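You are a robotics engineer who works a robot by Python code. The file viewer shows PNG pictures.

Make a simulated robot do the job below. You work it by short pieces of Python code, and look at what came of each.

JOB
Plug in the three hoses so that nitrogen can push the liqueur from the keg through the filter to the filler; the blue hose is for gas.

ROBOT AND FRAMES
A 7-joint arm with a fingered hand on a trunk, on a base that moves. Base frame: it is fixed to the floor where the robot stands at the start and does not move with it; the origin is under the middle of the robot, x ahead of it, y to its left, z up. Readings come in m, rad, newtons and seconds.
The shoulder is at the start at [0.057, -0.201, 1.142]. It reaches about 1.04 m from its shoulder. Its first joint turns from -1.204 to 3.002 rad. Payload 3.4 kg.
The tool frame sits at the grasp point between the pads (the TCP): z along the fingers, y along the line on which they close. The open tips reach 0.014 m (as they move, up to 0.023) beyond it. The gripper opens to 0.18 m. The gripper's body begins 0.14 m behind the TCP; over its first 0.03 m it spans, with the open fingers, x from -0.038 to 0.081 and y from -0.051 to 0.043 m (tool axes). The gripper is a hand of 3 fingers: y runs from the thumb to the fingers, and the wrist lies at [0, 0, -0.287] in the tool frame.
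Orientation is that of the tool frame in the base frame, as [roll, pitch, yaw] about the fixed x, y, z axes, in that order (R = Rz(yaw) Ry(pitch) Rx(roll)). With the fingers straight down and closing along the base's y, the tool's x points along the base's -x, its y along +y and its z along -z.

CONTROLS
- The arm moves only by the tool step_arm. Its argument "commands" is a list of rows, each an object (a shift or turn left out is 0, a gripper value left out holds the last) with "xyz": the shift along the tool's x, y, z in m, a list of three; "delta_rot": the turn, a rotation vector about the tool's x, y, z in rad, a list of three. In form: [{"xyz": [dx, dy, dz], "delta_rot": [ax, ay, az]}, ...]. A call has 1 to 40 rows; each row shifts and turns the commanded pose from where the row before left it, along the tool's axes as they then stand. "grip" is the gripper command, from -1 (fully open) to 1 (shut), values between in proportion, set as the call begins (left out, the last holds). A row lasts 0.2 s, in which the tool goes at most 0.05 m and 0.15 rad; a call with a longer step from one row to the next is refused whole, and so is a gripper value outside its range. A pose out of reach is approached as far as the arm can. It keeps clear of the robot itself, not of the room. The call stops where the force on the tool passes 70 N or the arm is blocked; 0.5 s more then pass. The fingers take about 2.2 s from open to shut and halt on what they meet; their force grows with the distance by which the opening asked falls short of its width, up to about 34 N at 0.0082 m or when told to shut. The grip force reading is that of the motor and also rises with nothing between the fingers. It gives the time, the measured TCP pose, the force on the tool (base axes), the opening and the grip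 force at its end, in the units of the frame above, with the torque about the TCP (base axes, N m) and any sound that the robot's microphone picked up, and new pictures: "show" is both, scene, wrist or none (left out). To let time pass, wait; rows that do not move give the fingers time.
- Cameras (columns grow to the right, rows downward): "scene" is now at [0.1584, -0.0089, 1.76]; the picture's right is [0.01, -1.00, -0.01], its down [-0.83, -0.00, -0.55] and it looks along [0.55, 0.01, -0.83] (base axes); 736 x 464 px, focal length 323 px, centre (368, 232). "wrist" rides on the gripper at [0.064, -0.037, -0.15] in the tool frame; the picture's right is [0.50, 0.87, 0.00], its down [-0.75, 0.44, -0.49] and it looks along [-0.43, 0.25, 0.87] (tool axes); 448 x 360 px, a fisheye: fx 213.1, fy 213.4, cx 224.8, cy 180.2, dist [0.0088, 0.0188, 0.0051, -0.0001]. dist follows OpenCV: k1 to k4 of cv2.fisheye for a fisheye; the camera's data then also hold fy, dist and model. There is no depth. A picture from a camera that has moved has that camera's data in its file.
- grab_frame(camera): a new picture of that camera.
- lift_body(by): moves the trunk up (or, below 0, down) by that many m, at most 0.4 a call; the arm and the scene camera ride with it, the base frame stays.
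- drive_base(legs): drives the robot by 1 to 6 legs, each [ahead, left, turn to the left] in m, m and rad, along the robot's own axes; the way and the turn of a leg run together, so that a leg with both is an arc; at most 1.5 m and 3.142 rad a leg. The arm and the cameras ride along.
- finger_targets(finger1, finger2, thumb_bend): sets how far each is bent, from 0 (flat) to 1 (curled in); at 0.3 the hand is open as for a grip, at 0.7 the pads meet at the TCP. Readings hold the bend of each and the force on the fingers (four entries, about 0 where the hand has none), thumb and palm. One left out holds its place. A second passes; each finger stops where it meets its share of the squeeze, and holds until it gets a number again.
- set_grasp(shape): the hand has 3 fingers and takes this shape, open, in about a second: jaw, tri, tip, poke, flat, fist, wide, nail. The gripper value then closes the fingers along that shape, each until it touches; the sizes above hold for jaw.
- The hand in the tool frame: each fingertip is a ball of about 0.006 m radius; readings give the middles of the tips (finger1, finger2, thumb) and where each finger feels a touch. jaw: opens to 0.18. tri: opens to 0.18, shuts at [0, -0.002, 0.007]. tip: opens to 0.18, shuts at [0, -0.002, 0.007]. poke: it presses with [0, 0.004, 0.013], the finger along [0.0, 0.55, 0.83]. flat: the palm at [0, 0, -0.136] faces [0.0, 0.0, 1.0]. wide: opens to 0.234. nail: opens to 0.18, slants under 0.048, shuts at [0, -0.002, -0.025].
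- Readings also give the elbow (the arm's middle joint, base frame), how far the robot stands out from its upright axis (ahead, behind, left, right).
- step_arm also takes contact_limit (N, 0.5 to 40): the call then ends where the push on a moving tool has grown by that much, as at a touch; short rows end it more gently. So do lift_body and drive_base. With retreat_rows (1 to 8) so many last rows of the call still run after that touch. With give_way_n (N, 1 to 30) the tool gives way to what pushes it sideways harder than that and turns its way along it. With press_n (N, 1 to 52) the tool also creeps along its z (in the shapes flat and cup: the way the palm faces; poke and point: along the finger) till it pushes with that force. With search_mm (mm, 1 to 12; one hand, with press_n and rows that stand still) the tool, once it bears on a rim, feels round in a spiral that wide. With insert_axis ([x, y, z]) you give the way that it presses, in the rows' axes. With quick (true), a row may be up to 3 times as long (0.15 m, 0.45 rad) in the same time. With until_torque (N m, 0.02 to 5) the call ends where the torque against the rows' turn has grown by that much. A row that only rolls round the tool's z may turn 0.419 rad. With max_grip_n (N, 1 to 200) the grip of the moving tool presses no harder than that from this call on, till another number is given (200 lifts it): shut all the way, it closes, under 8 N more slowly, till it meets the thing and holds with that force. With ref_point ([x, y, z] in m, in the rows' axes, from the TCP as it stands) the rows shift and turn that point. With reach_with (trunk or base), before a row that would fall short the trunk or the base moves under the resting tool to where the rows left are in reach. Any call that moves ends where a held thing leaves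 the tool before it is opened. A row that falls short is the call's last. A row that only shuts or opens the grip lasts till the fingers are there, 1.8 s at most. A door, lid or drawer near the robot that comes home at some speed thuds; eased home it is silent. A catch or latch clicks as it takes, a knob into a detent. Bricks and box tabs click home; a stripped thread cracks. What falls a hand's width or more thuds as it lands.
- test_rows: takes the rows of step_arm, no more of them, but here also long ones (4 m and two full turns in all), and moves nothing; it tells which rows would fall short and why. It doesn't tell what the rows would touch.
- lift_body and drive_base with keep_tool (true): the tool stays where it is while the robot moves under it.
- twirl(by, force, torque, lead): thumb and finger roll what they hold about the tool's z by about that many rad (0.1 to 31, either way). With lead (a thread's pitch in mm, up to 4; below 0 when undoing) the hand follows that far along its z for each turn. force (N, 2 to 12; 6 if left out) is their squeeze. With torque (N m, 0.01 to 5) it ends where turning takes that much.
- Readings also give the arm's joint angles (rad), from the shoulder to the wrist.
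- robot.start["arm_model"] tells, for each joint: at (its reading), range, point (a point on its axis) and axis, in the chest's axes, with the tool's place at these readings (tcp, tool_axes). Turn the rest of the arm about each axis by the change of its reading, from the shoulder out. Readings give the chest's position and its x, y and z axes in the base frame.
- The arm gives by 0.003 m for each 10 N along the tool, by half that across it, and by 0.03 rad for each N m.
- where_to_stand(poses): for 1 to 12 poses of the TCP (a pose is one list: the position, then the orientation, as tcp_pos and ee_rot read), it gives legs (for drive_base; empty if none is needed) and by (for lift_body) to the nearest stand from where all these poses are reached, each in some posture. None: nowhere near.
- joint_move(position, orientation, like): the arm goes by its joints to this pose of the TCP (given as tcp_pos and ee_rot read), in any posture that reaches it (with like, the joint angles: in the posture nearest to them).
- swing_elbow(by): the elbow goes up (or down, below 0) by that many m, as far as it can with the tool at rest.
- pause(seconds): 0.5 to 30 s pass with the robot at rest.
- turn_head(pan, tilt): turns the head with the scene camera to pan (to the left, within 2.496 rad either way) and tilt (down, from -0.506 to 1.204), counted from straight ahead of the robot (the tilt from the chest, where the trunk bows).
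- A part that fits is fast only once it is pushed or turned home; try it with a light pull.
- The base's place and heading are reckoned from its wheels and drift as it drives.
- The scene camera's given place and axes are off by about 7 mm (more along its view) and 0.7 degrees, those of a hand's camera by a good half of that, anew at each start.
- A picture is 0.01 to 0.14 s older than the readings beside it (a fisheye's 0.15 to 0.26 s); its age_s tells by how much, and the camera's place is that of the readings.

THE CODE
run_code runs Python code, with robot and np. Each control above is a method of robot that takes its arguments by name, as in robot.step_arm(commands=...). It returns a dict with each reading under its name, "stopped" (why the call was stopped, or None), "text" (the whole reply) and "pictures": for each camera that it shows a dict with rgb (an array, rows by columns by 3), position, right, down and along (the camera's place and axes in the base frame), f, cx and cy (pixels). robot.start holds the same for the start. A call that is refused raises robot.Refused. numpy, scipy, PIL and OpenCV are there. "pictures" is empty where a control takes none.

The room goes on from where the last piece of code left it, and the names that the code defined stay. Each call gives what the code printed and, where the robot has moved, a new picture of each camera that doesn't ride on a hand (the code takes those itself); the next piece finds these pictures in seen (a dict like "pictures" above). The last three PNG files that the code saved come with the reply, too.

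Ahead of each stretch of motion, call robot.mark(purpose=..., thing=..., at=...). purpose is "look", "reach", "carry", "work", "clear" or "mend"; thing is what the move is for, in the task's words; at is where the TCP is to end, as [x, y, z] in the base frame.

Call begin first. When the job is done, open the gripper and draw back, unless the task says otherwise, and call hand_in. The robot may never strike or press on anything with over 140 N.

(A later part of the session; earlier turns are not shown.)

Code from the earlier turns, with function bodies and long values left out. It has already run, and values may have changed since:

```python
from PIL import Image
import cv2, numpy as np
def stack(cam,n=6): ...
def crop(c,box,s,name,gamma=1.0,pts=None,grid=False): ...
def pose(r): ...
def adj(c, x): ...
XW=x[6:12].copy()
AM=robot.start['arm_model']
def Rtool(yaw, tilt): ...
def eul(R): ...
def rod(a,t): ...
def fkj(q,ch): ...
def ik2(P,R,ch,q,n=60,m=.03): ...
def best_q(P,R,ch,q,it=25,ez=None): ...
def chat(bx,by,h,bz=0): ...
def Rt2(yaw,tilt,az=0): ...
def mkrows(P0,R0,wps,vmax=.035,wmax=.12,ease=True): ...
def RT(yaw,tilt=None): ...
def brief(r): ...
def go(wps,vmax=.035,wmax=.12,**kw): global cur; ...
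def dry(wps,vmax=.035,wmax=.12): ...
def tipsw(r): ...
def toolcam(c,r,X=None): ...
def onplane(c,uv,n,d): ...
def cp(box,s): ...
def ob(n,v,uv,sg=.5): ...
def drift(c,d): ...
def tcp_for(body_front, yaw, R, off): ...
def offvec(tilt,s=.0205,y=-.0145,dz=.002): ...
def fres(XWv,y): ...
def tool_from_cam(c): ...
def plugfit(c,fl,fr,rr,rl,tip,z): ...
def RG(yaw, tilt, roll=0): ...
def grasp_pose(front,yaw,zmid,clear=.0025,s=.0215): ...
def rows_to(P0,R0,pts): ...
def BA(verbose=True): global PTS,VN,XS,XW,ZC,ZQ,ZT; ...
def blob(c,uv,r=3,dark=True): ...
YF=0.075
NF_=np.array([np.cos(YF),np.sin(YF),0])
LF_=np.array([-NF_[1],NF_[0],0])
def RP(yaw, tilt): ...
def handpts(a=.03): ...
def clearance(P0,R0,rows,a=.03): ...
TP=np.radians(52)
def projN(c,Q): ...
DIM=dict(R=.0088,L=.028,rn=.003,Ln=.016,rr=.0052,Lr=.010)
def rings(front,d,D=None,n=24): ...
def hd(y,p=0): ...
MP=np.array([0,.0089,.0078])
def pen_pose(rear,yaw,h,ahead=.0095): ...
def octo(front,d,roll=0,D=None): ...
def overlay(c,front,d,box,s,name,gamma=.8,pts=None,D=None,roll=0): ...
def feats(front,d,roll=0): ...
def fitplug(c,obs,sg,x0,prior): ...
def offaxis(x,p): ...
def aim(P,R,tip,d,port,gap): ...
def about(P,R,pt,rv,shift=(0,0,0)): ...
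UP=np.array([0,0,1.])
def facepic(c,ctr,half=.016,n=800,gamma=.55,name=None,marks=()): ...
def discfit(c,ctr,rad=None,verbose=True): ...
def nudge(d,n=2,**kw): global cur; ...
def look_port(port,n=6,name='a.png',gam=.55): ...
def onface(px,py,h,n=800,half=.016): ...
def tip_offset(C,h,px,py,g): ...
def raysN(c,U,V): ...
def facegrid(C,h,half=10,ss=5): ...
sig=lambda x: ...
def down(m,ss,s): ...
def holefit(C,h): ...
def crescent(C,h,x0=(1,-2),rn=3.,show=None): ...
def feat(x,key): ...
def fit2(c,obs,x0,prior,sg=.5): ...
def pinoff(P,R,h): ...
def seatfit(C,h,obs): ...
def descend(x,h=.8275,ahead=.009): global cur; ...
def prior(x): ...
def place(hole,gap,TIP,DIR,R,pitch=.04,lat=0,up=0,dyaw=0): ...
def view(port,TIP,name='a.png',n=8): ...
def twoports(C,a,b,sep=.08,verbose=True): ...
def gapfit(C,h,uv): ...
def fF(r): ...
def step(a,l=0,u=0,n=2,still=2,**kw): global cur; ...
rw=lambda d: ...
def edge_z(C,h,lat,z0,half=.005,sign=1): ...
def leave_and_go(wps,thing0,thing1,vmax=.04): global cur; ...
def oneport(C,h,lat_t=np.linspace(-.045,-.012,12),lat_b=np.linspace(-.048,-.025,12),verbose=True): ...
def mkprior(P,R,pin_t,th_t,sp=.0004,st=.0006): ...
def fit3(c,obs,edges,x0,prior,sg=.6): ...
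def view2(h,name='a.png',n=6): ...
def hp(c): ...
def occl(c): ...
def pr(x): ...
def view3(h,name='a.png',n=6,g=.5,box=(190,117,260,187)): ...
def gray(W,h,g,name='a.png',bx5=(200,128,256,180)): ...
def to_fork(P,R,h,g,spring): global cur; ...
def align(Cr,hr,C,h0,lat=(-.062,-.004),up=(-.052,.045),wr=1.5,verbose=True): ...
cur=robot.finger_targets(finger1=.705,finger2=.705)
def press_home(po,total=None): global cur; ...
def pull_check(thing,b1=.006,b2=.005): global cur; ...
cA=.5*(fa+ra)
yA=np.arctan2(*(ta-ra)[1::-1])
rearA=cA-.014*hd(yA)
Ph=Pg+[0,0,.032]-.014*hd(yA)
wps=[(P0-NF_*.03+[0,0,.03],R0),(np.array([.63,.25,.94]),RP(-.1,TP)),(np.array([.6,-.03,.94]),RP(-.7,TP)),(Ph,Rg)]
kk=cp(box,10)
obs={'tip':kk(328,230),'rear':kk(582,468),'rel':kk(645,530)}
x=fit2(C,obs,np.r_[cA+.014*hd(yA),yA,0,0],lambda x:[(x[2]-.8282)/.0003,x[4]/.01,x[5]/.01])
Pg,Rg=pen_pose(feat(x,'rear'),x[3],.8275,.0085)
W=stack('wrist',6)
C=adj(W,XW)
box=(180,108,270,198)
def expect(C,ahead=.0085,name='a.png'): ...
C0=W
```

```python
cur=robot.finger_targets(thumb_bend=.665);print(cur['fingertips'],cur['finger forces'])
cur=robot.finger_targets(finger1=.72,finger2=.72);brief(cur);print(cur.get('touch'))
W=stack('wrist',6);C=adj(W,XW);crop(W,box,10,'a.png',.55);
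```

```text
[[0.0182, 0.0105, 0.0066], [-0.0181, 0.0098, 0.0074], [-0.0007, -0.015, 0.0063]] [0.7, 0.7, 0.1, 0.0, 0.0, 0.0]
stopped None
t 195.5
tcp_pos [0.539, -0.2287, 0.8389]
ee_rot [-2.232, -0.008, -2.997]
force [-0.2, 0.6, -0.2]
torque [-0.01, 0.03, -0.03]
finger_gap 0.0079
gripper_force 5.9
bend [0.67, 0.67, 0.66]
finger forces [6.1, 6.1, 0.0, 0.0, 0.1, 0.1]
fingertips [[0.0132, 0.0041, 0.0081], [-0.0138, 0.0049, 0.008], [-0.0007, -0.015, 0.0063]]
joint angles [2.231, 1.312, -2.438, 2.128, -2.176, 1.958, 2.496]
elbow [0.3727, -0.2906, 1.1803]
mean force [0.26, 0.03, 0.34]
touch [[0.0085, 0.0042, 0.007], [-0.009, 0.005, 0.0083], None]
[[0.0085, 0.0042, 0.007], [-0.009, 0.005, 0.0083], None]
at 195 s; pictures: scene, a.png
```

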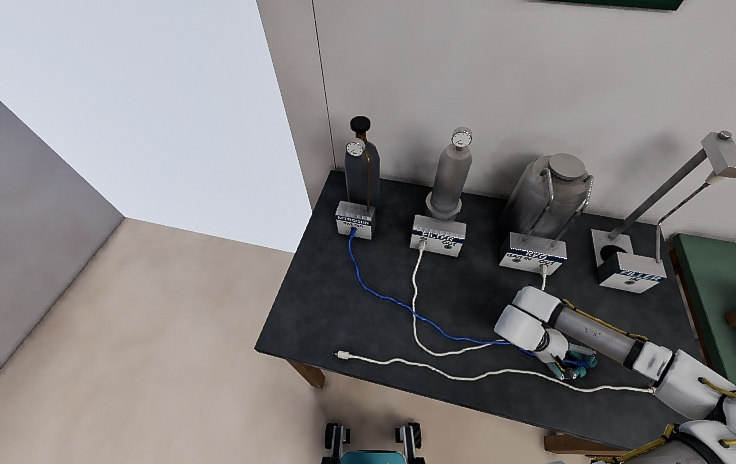

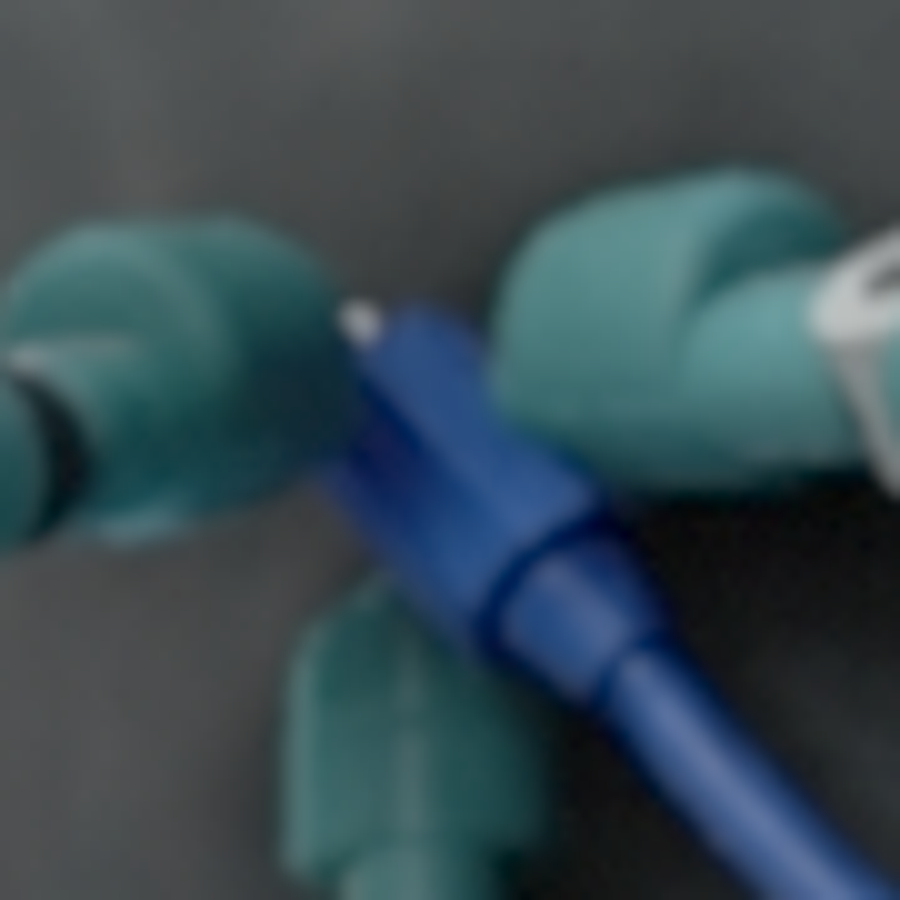

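```python
cur=robot.finger_targets(finger1=.725,finger2=.725);print(fF(cur),cur['finger forces'],cur['fingertips'],cur.get('touch'))
W=stack('wrist',6);C=adj(W,XW);crop(W,box,10,'a.png',.55);
```

```text
[-0.22  0.3  -0.01] [9.5, 9.2, 0.0, 0.0, 1.1, 0.1] [[0.0118, 0.0025, 0.007], [-0.0132, 0.0028, 0.0064], [0.0006, -0.0157, 0.0084]] [[0.0074, 0.002, 0.0069], [-0.0089, 0.0029, 0.0082], [-0.001, -0.0107, 0.0108]]
at 196 s; pictures: scene, a.png
```

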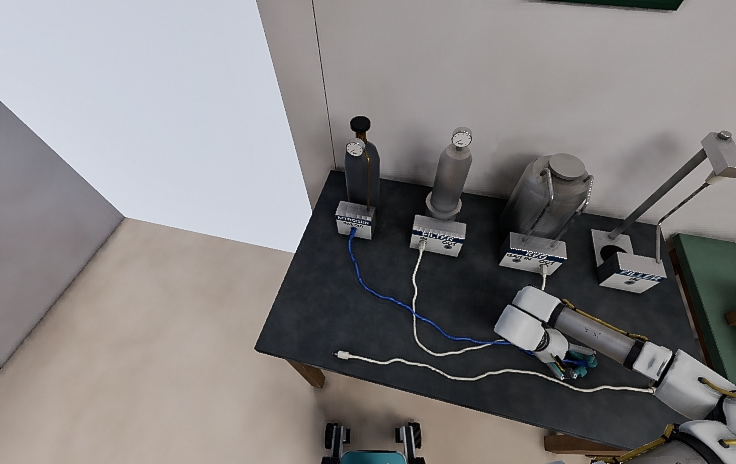

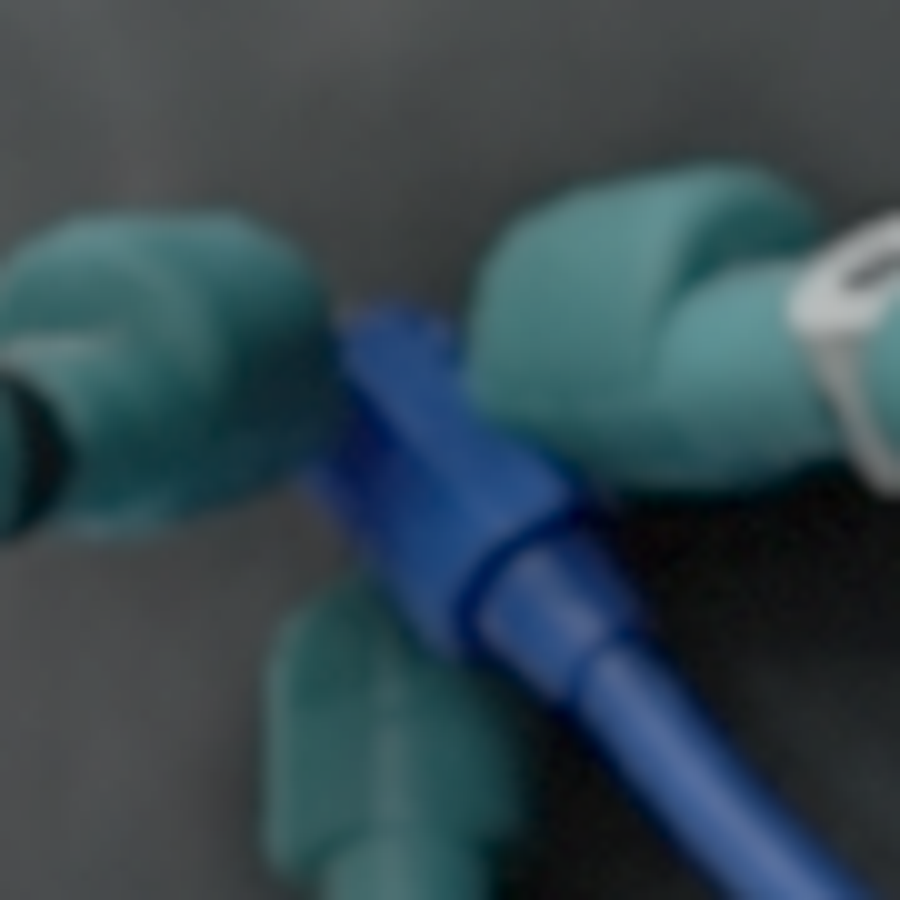

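```python
TIP=np.array([0,-.018,.0335])
Rt=RP(YF+.06,TP);Pt=PTS['P_kin']-NF_*.028+[0,0,.001]-Rt@TIP
P0,R0=pose(cur)
wps=[(P0+[.002,.004,.05],R0),(np.array([.60,-.15,.905]),RP(-.75,TP)),(np.array([.665,-.062,.892]),RP(-.08,TP)),(Pt,Rt)]
rows=mkrows(P0,R0,wps,.022,.09);tr=robot.test_rows(commands=rows)['text'];print(len(rows),tr)
if 'every row is in reach' in tr:
    robot.mark(purpose='carry',thing='right plug of the blue hose to keg GAS IN',at=[float(a) for a in Pt+NF_*.043])
    go(wps,vmax=.022,wmax=.09);brief(cur);print(cur.get('touch'))
    W=stack('wrist',8);C=adj(W,XW);box=(170,95,270,195);crop(W,box,9,'a.png',.6);Wk1=W
```

```text
21 every row is in reach
fingertips at the last pose, as now bent (base frame): [[0.726, -0.055, 0.872], [0.722, -0.03, 0.872], [0.736, -0.041, 0.886]]
stopped None
t 201.1
tcp_pos [0.7191, -0.0444, 0.8771]
ee_rot [-2.231, -0.002, -1.437]
force [0.0, -0.1, -0.1]
torque [-0.01, -0.01, 0.0]
finger_gap 0.0062
gripper_force 9.7
bend [0.68, 0.67, 0.66]
finger forces [9.3, 9.1, 0.1, 0.0, 1.1, 0.0]
fingertips [[0.0118, 0.0025, 0.007], [-0.0132, 0.0028, 0.0064], [-0.0001, -0.0153, 0.0081]]
joint angles [2.251, 1.665, -2.213, 2.19, -2.395, 0.904, 0.993]
elbow [0.2708, -0.3466, 1.1225]
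touch [[0.0086, 0.0025, 0.0072], [-0.0085, 0.0036, 0.0086], [0.0005, -0.0111, 0.0114]]
joints allow a turn about the tool's z of [2.094, -4.014]
[[0.0086, 0.0025, 0.0072], [-0.0085, 0.0036, 0.0086], [0.0005, -0.0111, 0.0114]]
at 201 s; pictures: scene, a.png
```

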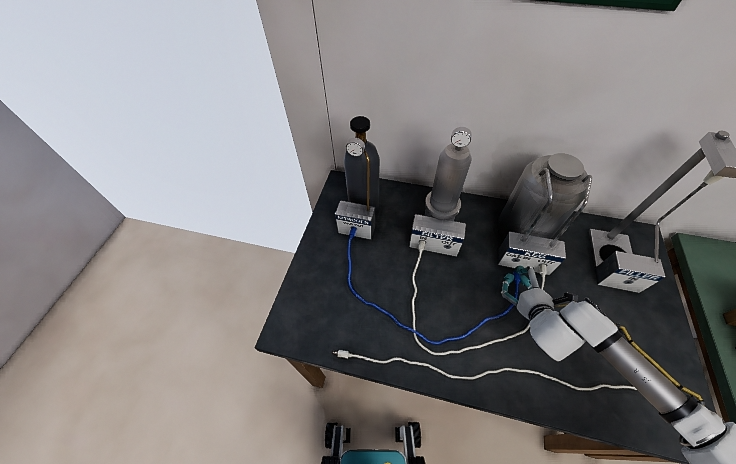

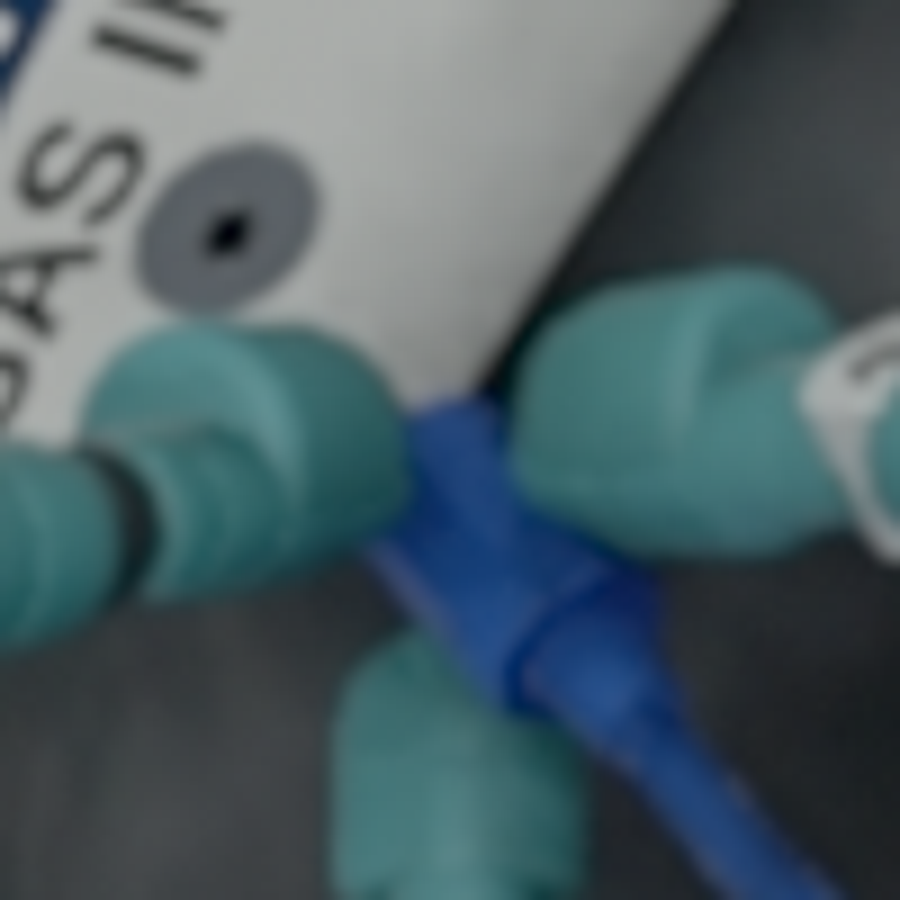

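```python
kk=cp(box,9);P,R=tool_from_cam(W)
h0=onplane(C,kk(228,233),NF_,PTS['P_kin']@NF_);print(h0,PTS['P_kin'])
h=oneport(C,h0,lat_b=np.linspace(-.05,-.025,12));discfit(C,h)
Cr,hr=C,h
obs={'F0':kk(440,402),'F7':kk(488,405),'B1':kk(545,600),'B2':kk(500,665),'B3':kk(510,708),'B0':kk(615,565),'B7':kk(660,578),'rear':kk(585,652)}
edges=[(3,kk(375,560)),(3,kk(440,640))]
pr=mkprior(P,R,[-.0003,.0028,.0072],[0,-.011,.0112])
d0=R@np.array([0,-.62,.78]);x0=np.r_[P+R@TIP-DIM['Ln']*d0,np.arctan2(d0[1],d0[0]),np.arcsin(d0[2]),0]
xg=fit3(C,obs,edges,x0,pr)
def show(W,xg,bx,name='a.png',s=14):
    Cx=adj(W,XW);im=W['rgb'].mean(2);G={'rgb':np.dstack([np.clip((im-10)*3.,0,255)]*3)};G.update({k:v for k,v in Cx.items() if k!='rgb'});d=hd(xg[3],xg[4])
    Image.fromarray(np.hstack([overlay(G,xg[:3],d,np.array(bx),s,None,.8,roll=xg[5]),crop(W,bx,s,None,.55)])).save(name)
show(W,xg,(195,125,255,185))
print('tip in tool',R.T@(feat(xg,'tip')-P),'dir',R.T@hd(xg[3],xg[4]))
e=feat(xg,'tip')-h;print(e@NF_,e@LF_,e[2])
facepic(C,h-LF_*.03,half=.08,n=800,gamma=.7,name='b.png');
```

```text
[ 0.7846 -0.0367  0.8711] [ 0.7847 -0.037   0.8693]
top 12 0.03401 bottom 12 -0.04774 k 1.0 hole [ 0.7896 -0.0345  0.8672]
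disc [ 0.7896 -0.0344  0.8672] r 0.01183 n 52 rms mm 0.13
plug [ 0.7405 -0.0403  0.8709  0.162   0.0017 -0.065 ] res [ 0.1 -1.9  0.4  0.6  0.   0.   0.1  0.2 -0.4  1.9 -0.2 -0.5  0.5 -0.3
  0.1 -0.9  0.9  0.1  0.1  0.5 -0.4]
tip in tool [-0.0013 -0.017   0.0334] dir [-0.0287 -0.6144  0.7885]
-0.034219438878604076 -0.0008582043028975716 0.0037638558114418963
at 201 s; pictures: a.png, b.png
```

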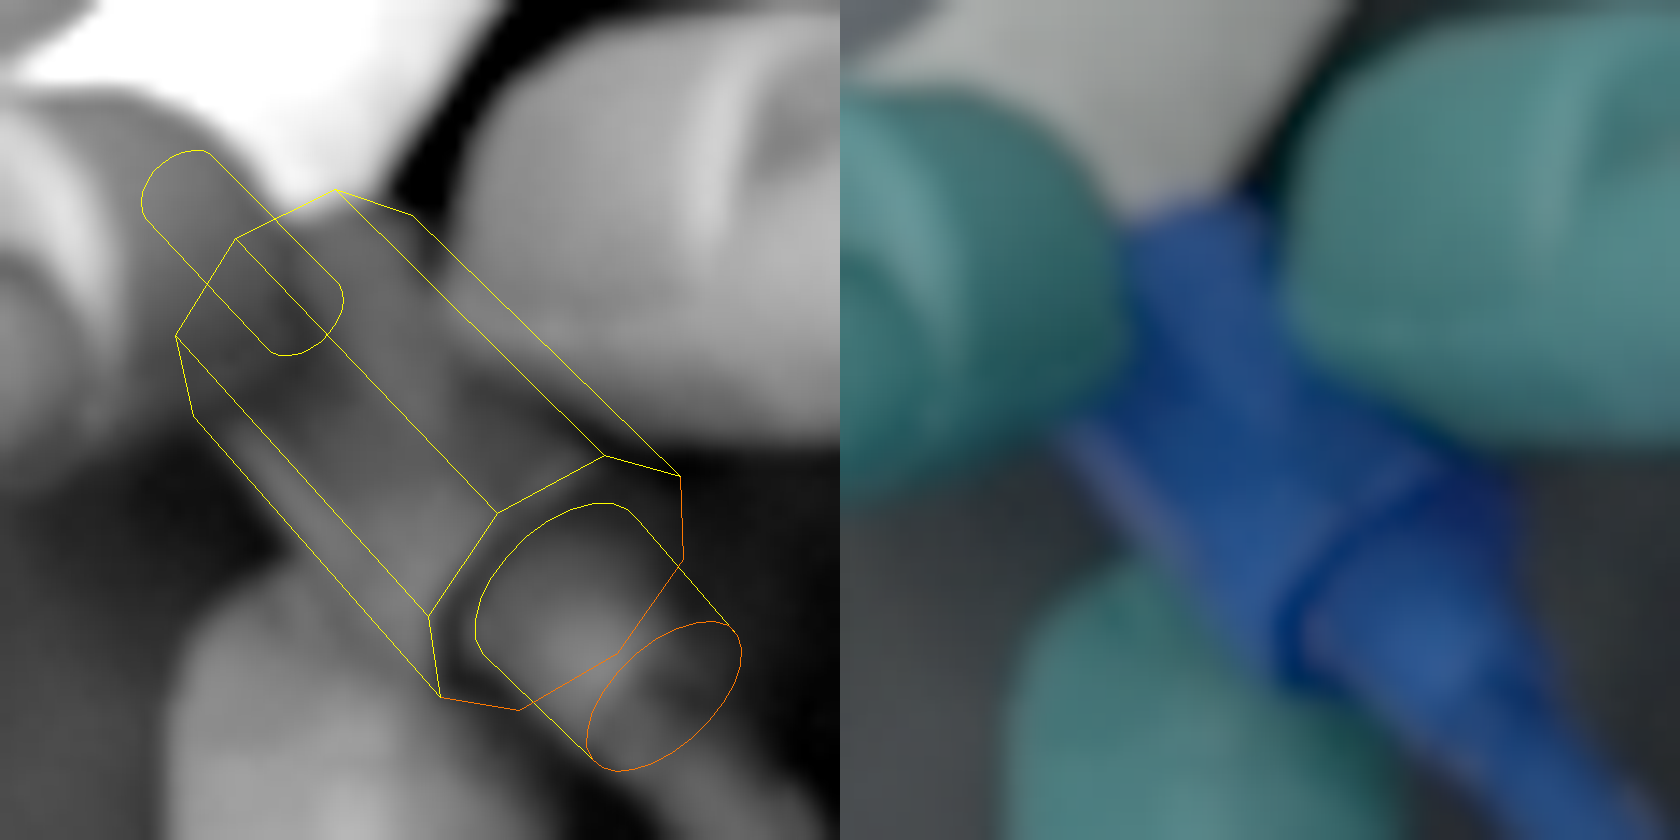

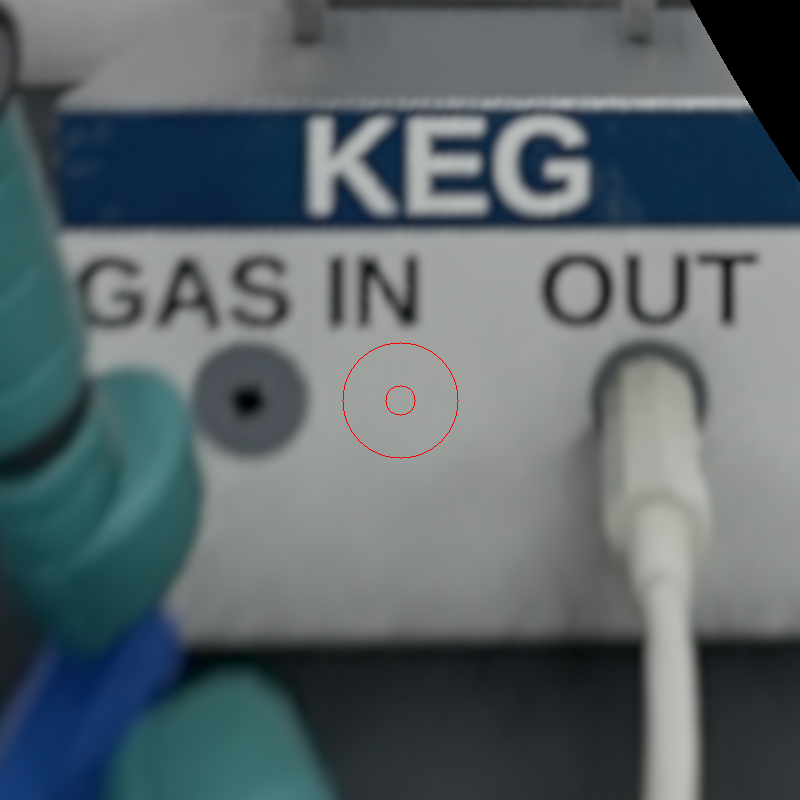

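```python
TIP=R.T@(feat(xg,'tip')-P);DIR=R.T@hd(xg[3],xg[4])
Pt,Rt=place(h,.008,TIP,DIR,R,pitch=.0);print(Pt,Rt@DIR)
go([(Pt,Rt)],vmax=.008,wmax=.03);print(cur['stopped'],fF(cur),cur['finger forces'],cur['fingertips'],cur.get('touch'),cur['joint angles'])
ALN=((-.058,-.004),(-.052,.045))
def view4(h,name='a.png',n=8,bx=(195,125,255,185)):
    W=stack('wrist',n);C=adj(W,XW);P,R=tool_from_cam(W);h=align(Cr,hr,C,h,*ALN)
    tip=P+R@TIP;e=tip-h;print('tip off: along %.1f left %.1f up %.1f mm'%(e@NF_*1e3,e@LF_*1e3,e[2]*1e3))
    d=R@DIR;show(W,np.r_[tip-DIM['Ln']*d,np.arctan2(d[1],d[0]),np.arcsin(d[2]),ROLL],bx,name);return W,C,h,P,R
ROLL=xg[5]
W,C,h,P,R=view4(h);Wk2=W
try:print(P+R@TIP-oneport(C,h))
except Exception as ex:print(ex)
```

```text
[ 0.7449 -0.038   0.8743] [ 0.9972  0.0749 -0.    ]
None [-0.87  0.47 -0.5 ] [9.3, 9.1, 0.0, 0.2, 1.1, 0.0] [[0.0118, 0.0025, 0.007], [-0.0132, 0.0028, 0.0064], [-0.0001, -0.0153, 0.0081]] [[0.0085, 0.002, 0.0071], [-0.0087, 0.0034, 0.0088], [0.0002, -0.0109, 0.0112]] [2.241, 1.529, -2.227, 2.143, -2.443, 0.96, 1.182]
align n 11680 rms 0.535 hole [ 0.7886 -0.0362  0.8699] rot [ 0.0016  0.0011 -0.0016]
tip off: along -5.4 left 2.3 up -0.3 mm
top 12 0.03372 bottom 12 -0.04804 k 0.9999 hole [ 0.7882 -0.0366  0.8705]
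[-0.0052  0.0023 -0.0008]
at 202 s; pictures: scene, a.png
```

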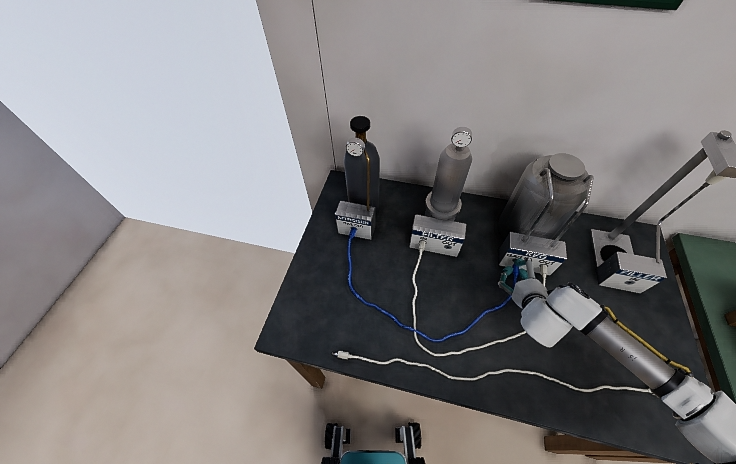

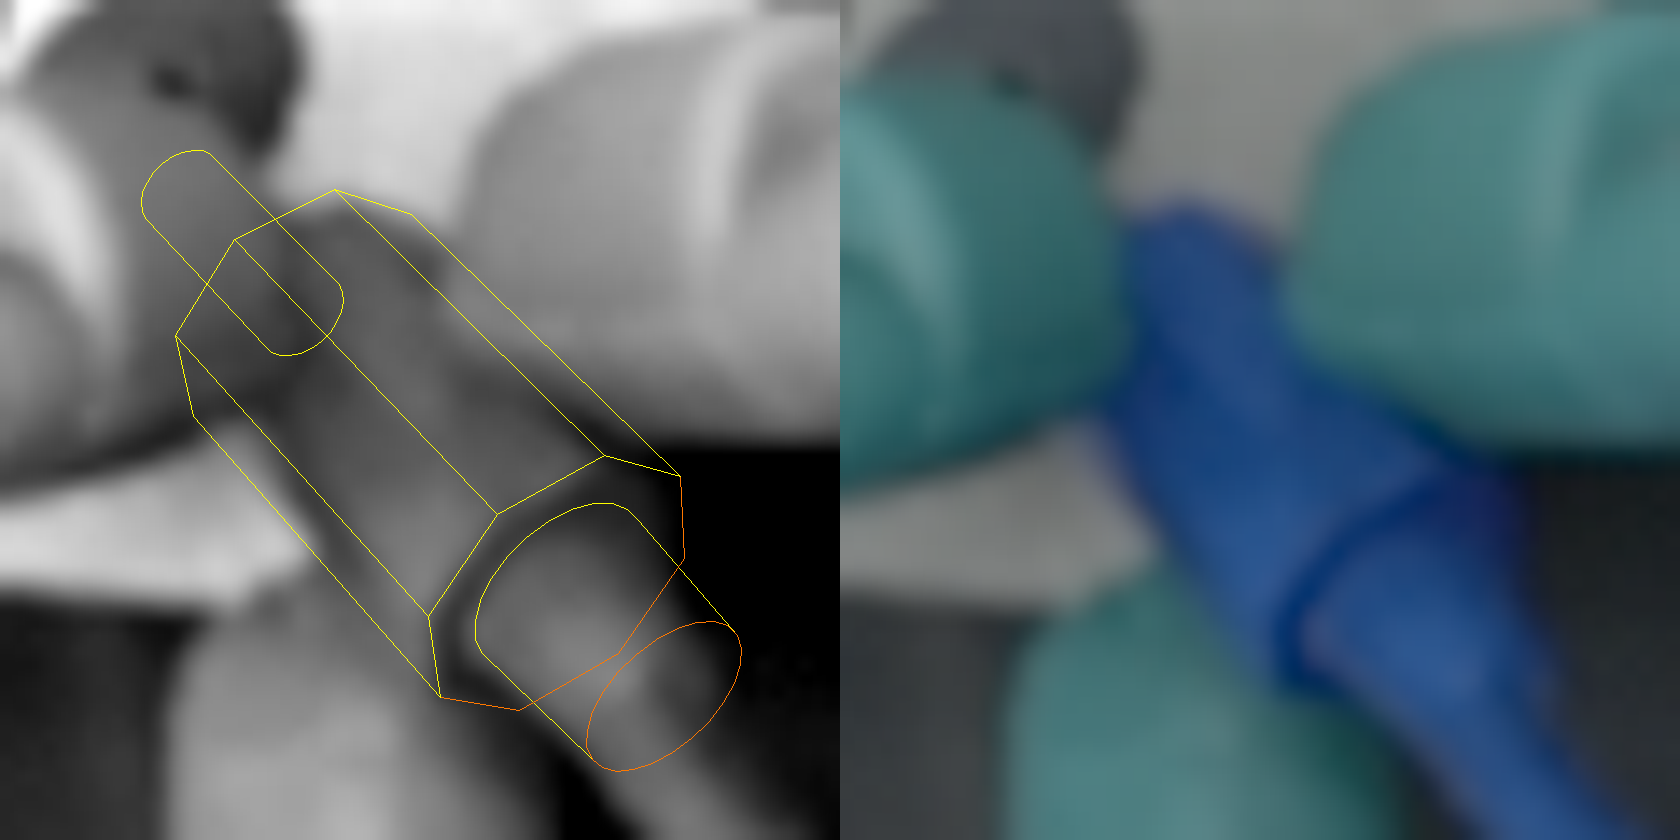

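```python
TIP=TIP+R.T@(LF_*.0003-UP*.0005-NF_*.0005)
step(.003,-.0026,.001,n=2,still=0)
W,C,h,P,R=view4(h)
```

```text
None F [-0.02 -0.3  -0.6 ] fing [9.3, 9.1, 0.0, 0.1, 1.0, 0.0] heard None
align n 11414 rms 0.54 hole [ 0.7868 -0.037   0.868 ] rot [ 0.0008  0.001  -0.0011]
tip off: along -1.1 left 1.2 up -0.5 mm
at 203 s; pictures: scene, a.png
```

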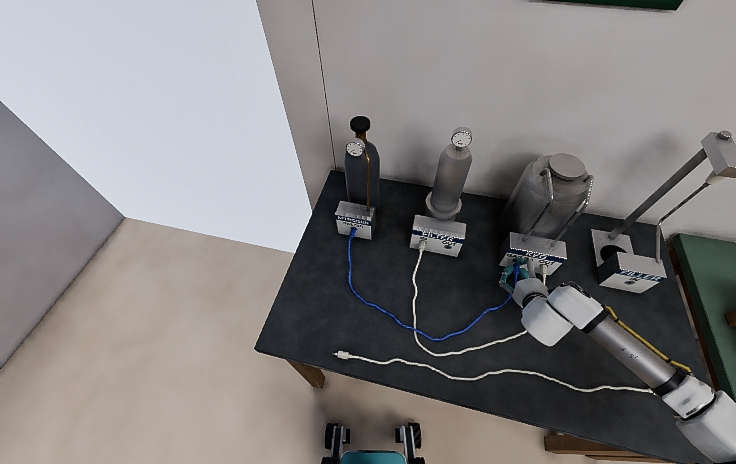

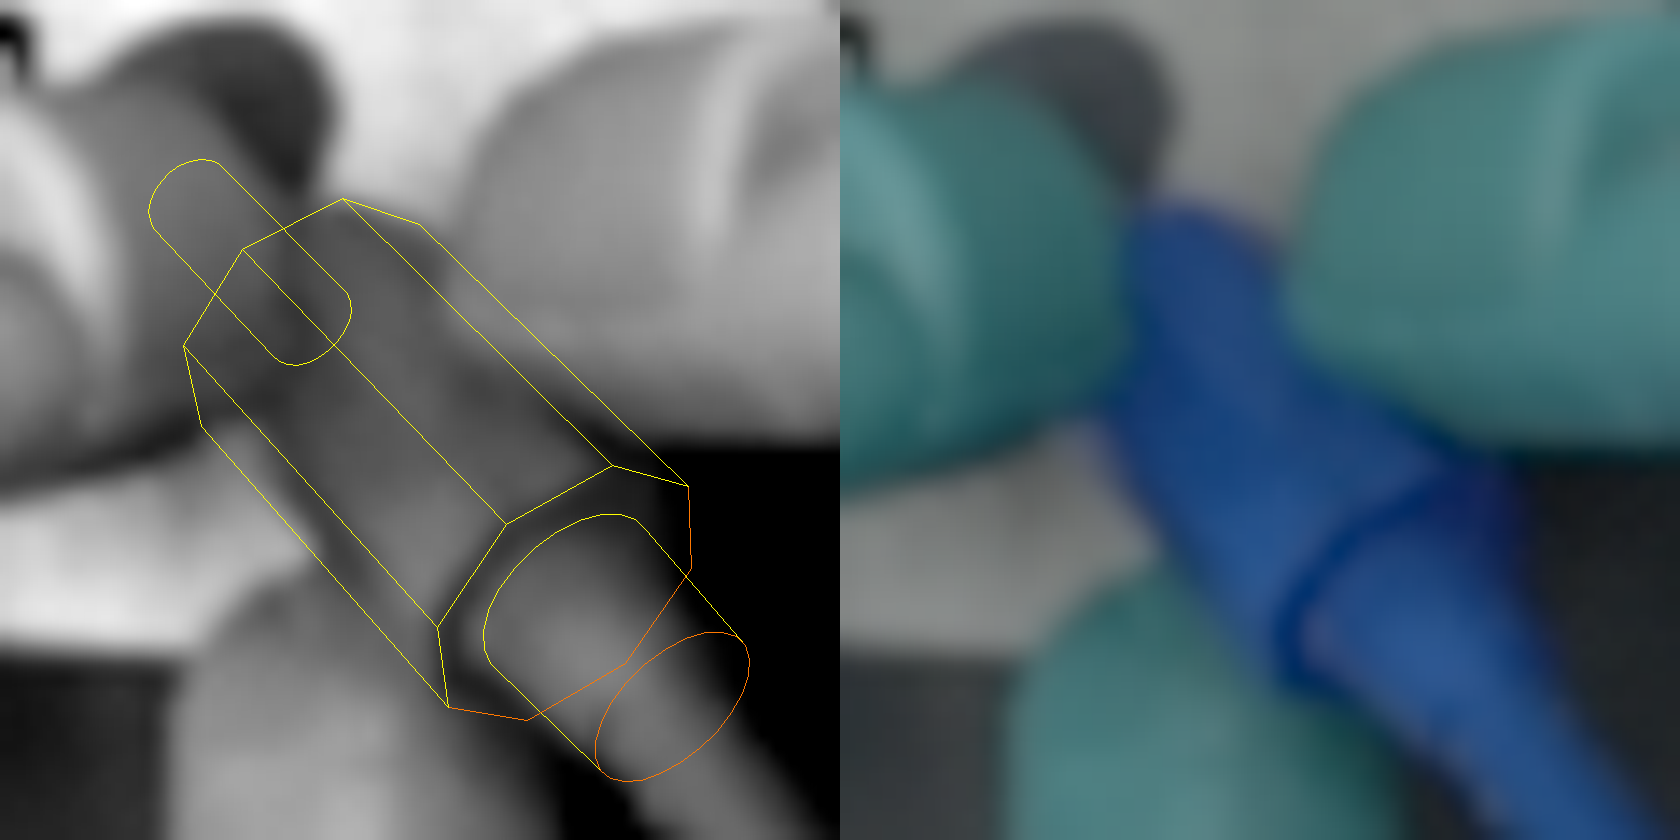

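```python
Rc=pose(cur)[1];rw=lambda d:{'xyz':[float(v) for v in Rc.T@d]}
robot.mark(purpose='work',thing='blue hose plug into keg GAS IN',at=[float(a) for a in pose(cur)[0]+NF_*.016])
rows=[rw(-LF_*.0016+UP*.0006),rw(0*UP)]+[rw(NF_*.0015-LF_*.0001+UP*.0001)]*3+[rw(0*UP)]*2
cur=robot.step_arm(commands=rows);print(cur['stopped'],fF(cur),cur['finger forces'],cur['fingertips'])
W,C,h,P,R=view4(h);print(pinoff(P,R,h))
```

```text
None [-1.87  1.04 -0.33] [9.7, 10.2, 0.0, 0.1, 1.0, 0.0] [[0.0118, 0.0025, 0.007], [-0.0119, 0.0043, 0.0083], [-0.0002, -0.0148, 0.0061]]
align n 9898 rms 0.589 hole [ 0.7857 -0.038   0.8685] rot [ 0.0011  0.001  -0.0011]
tip off: along 2.9 left -0.4 up 1.1 mm
[-0.0295 -0.0013  0.0013]
at 205 s; pictures: scene, a.png
```

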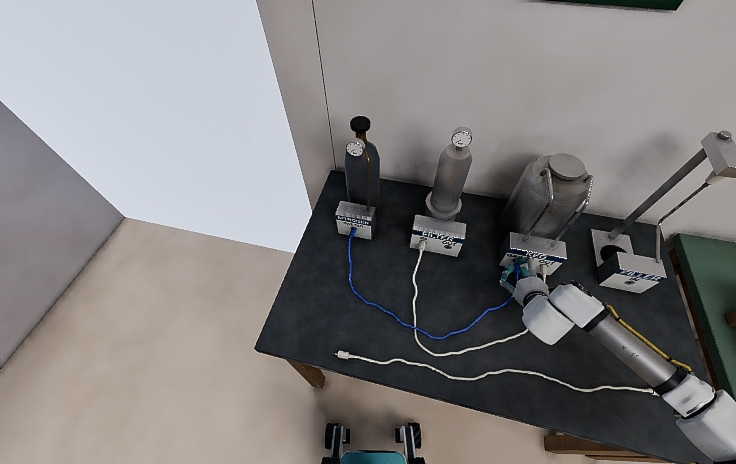

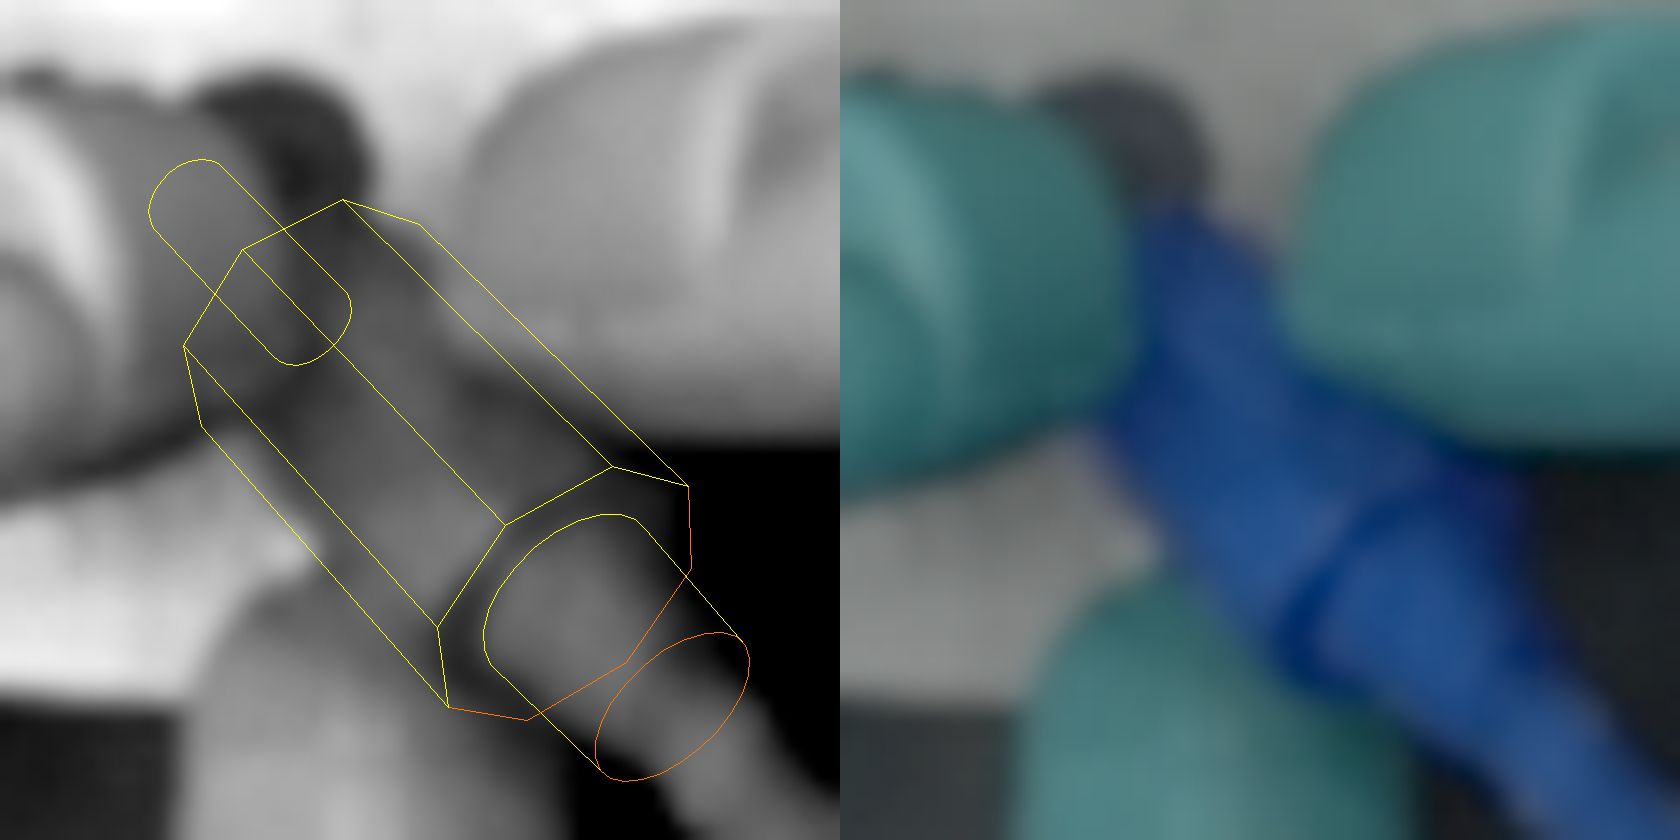

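```python
step(.006,.0011,.0002,n=4,still=2);print(cur['fingertips'])
W,C,h,P,R=view4(h);print(pinoff(P,R,h));gray(W,h,.008,'b.png',bx5=(198,126,254,178))
```

```text
None F [-3.46  0.65 -0.83] fing [10.2, 10.4, 0.0, 0.2, 1.0, 0.0] heard None
[[0.0118, 0.0025, 0.007], [-0.0119, 0.0043, 0.0083], [-0.0002, -0.0148, 0.0061]]
align n 9668 rms 0.632 hole [ 0.7855 -0.0365  0.8688] rot [ 0.0013  0.0011 -0.0013]
tip off: along 8.3 left -0.2 up 1.4 mm
[-0.024  -0.001   0.0016]
at 206 s; pictures: scene, a.png, b.png
```

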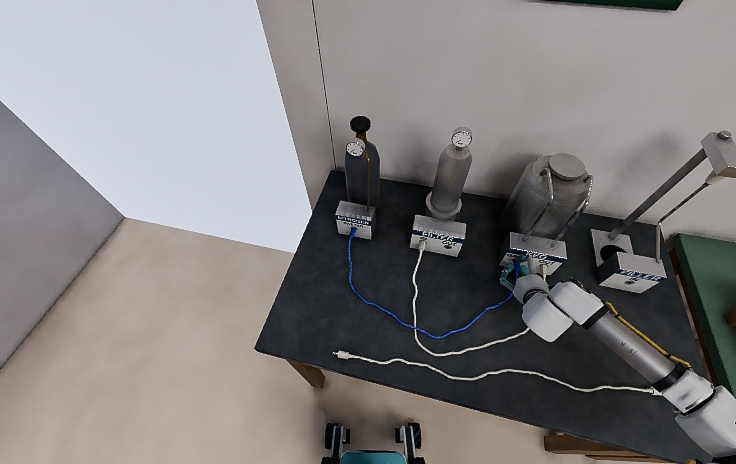

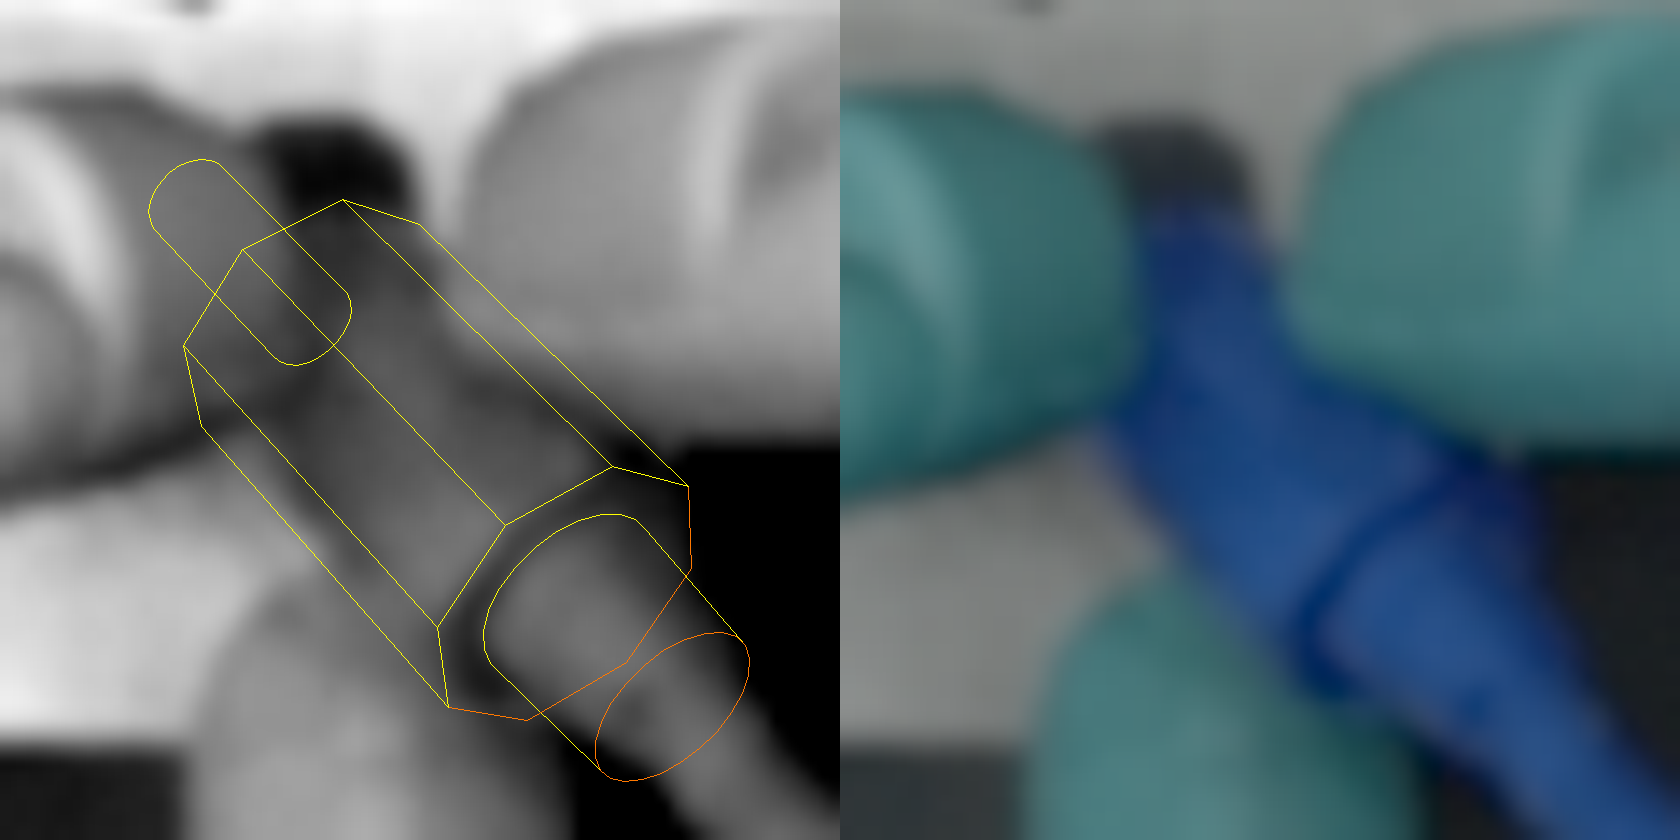

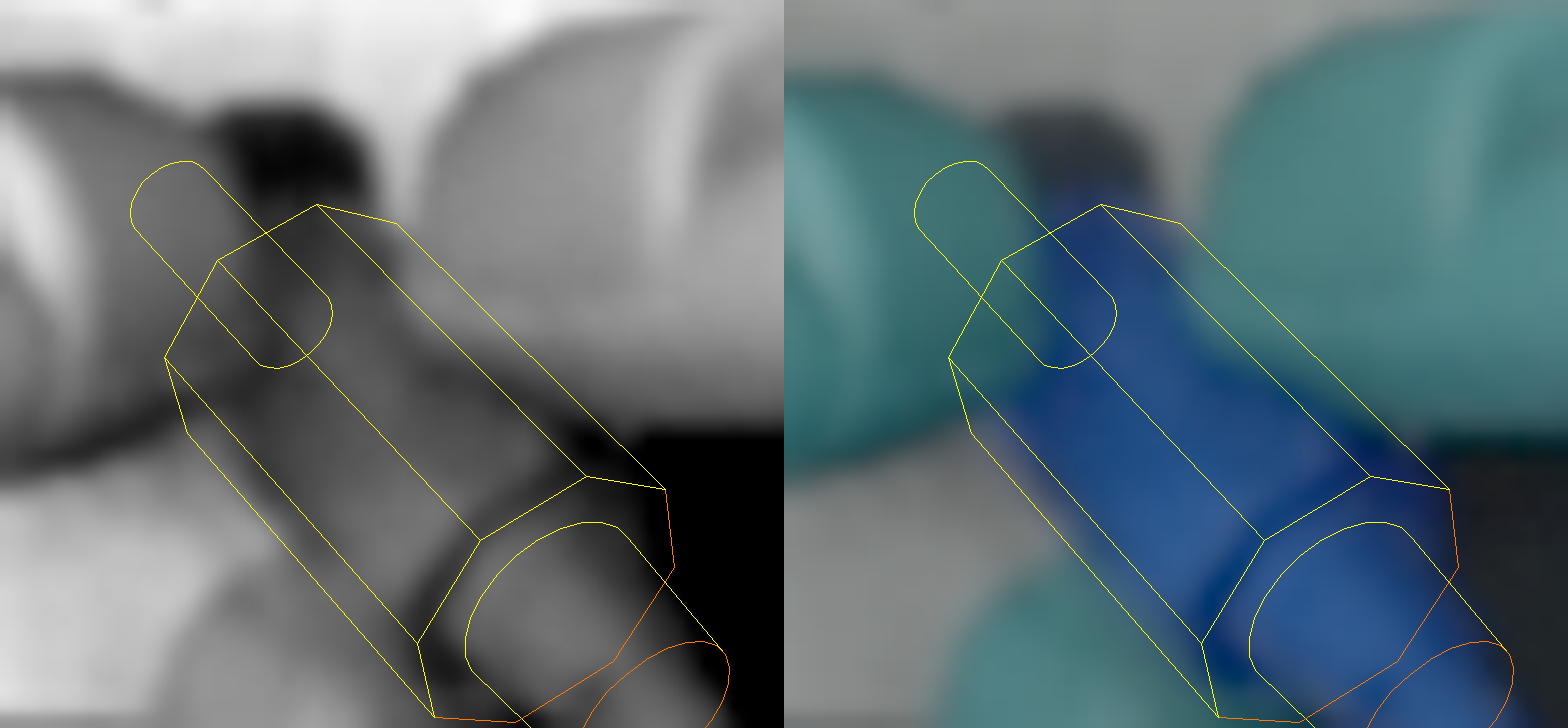

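```python
P0,R0=pose(cur);pin=P0+R0@np.array([0,.0034,.0076])
P1,R1=about(P0,R0,pin,-LF_*.15,NF_*.005+LF_*.0005-UP*.0003)
P2=P1+NF_*.007+UP*.0005
rows=mkrows(P0,R0,[(P1,R1),(P2,R1)],.0025,.05);print(len(rows),robot.test_rows(commands=rows)['text'])
cur=robot.step_arm(commands=rows+[{'xyz':[0,0,0]}]*2);print(cur['stopped'],fF(cur),cur['finger forces'],cur['fingertips'],cur.get('touch'),'heard',cur.get('heard'))
W,C,h,P,R=view4(h);print(pinoff(P,R,h));gray(W,h,.0,'a.png',bx5=(198,126,254,178))
```

```text
7 every row is in reach
fingertips at the last pose, as now bent (base frame): [[0.776, -0.05, 0.872], [0.774, -0.026, 0.87], [0.783, -0.038, 0.887]]
None [-14.19  -0.12   0.03] [10.9, 10.9, 0.0, 0.0, 6.0, 0.0] [[0.0119, 0.0029, 0.0072], [-0.0123, 0.0057, 0.0076], [-0.0002, -0.0147, 0.007]] [[0.0079, 0.0026, 0.0065], [-0.0074, 0.006, 0.0078], [-0.0038, -0.0161, 0.0139]] heard None
align n 8125 rms 0.705 hole [ 0.7847 -0.0363  0.8708] rot [ 0.0008  0.0007 -0.0007]
tip off: along 15.7 left 0.4 up 5.4 mm
[-0.017  -0.0001  0.0001]
at 208 s; pictures: scene, a.png
```

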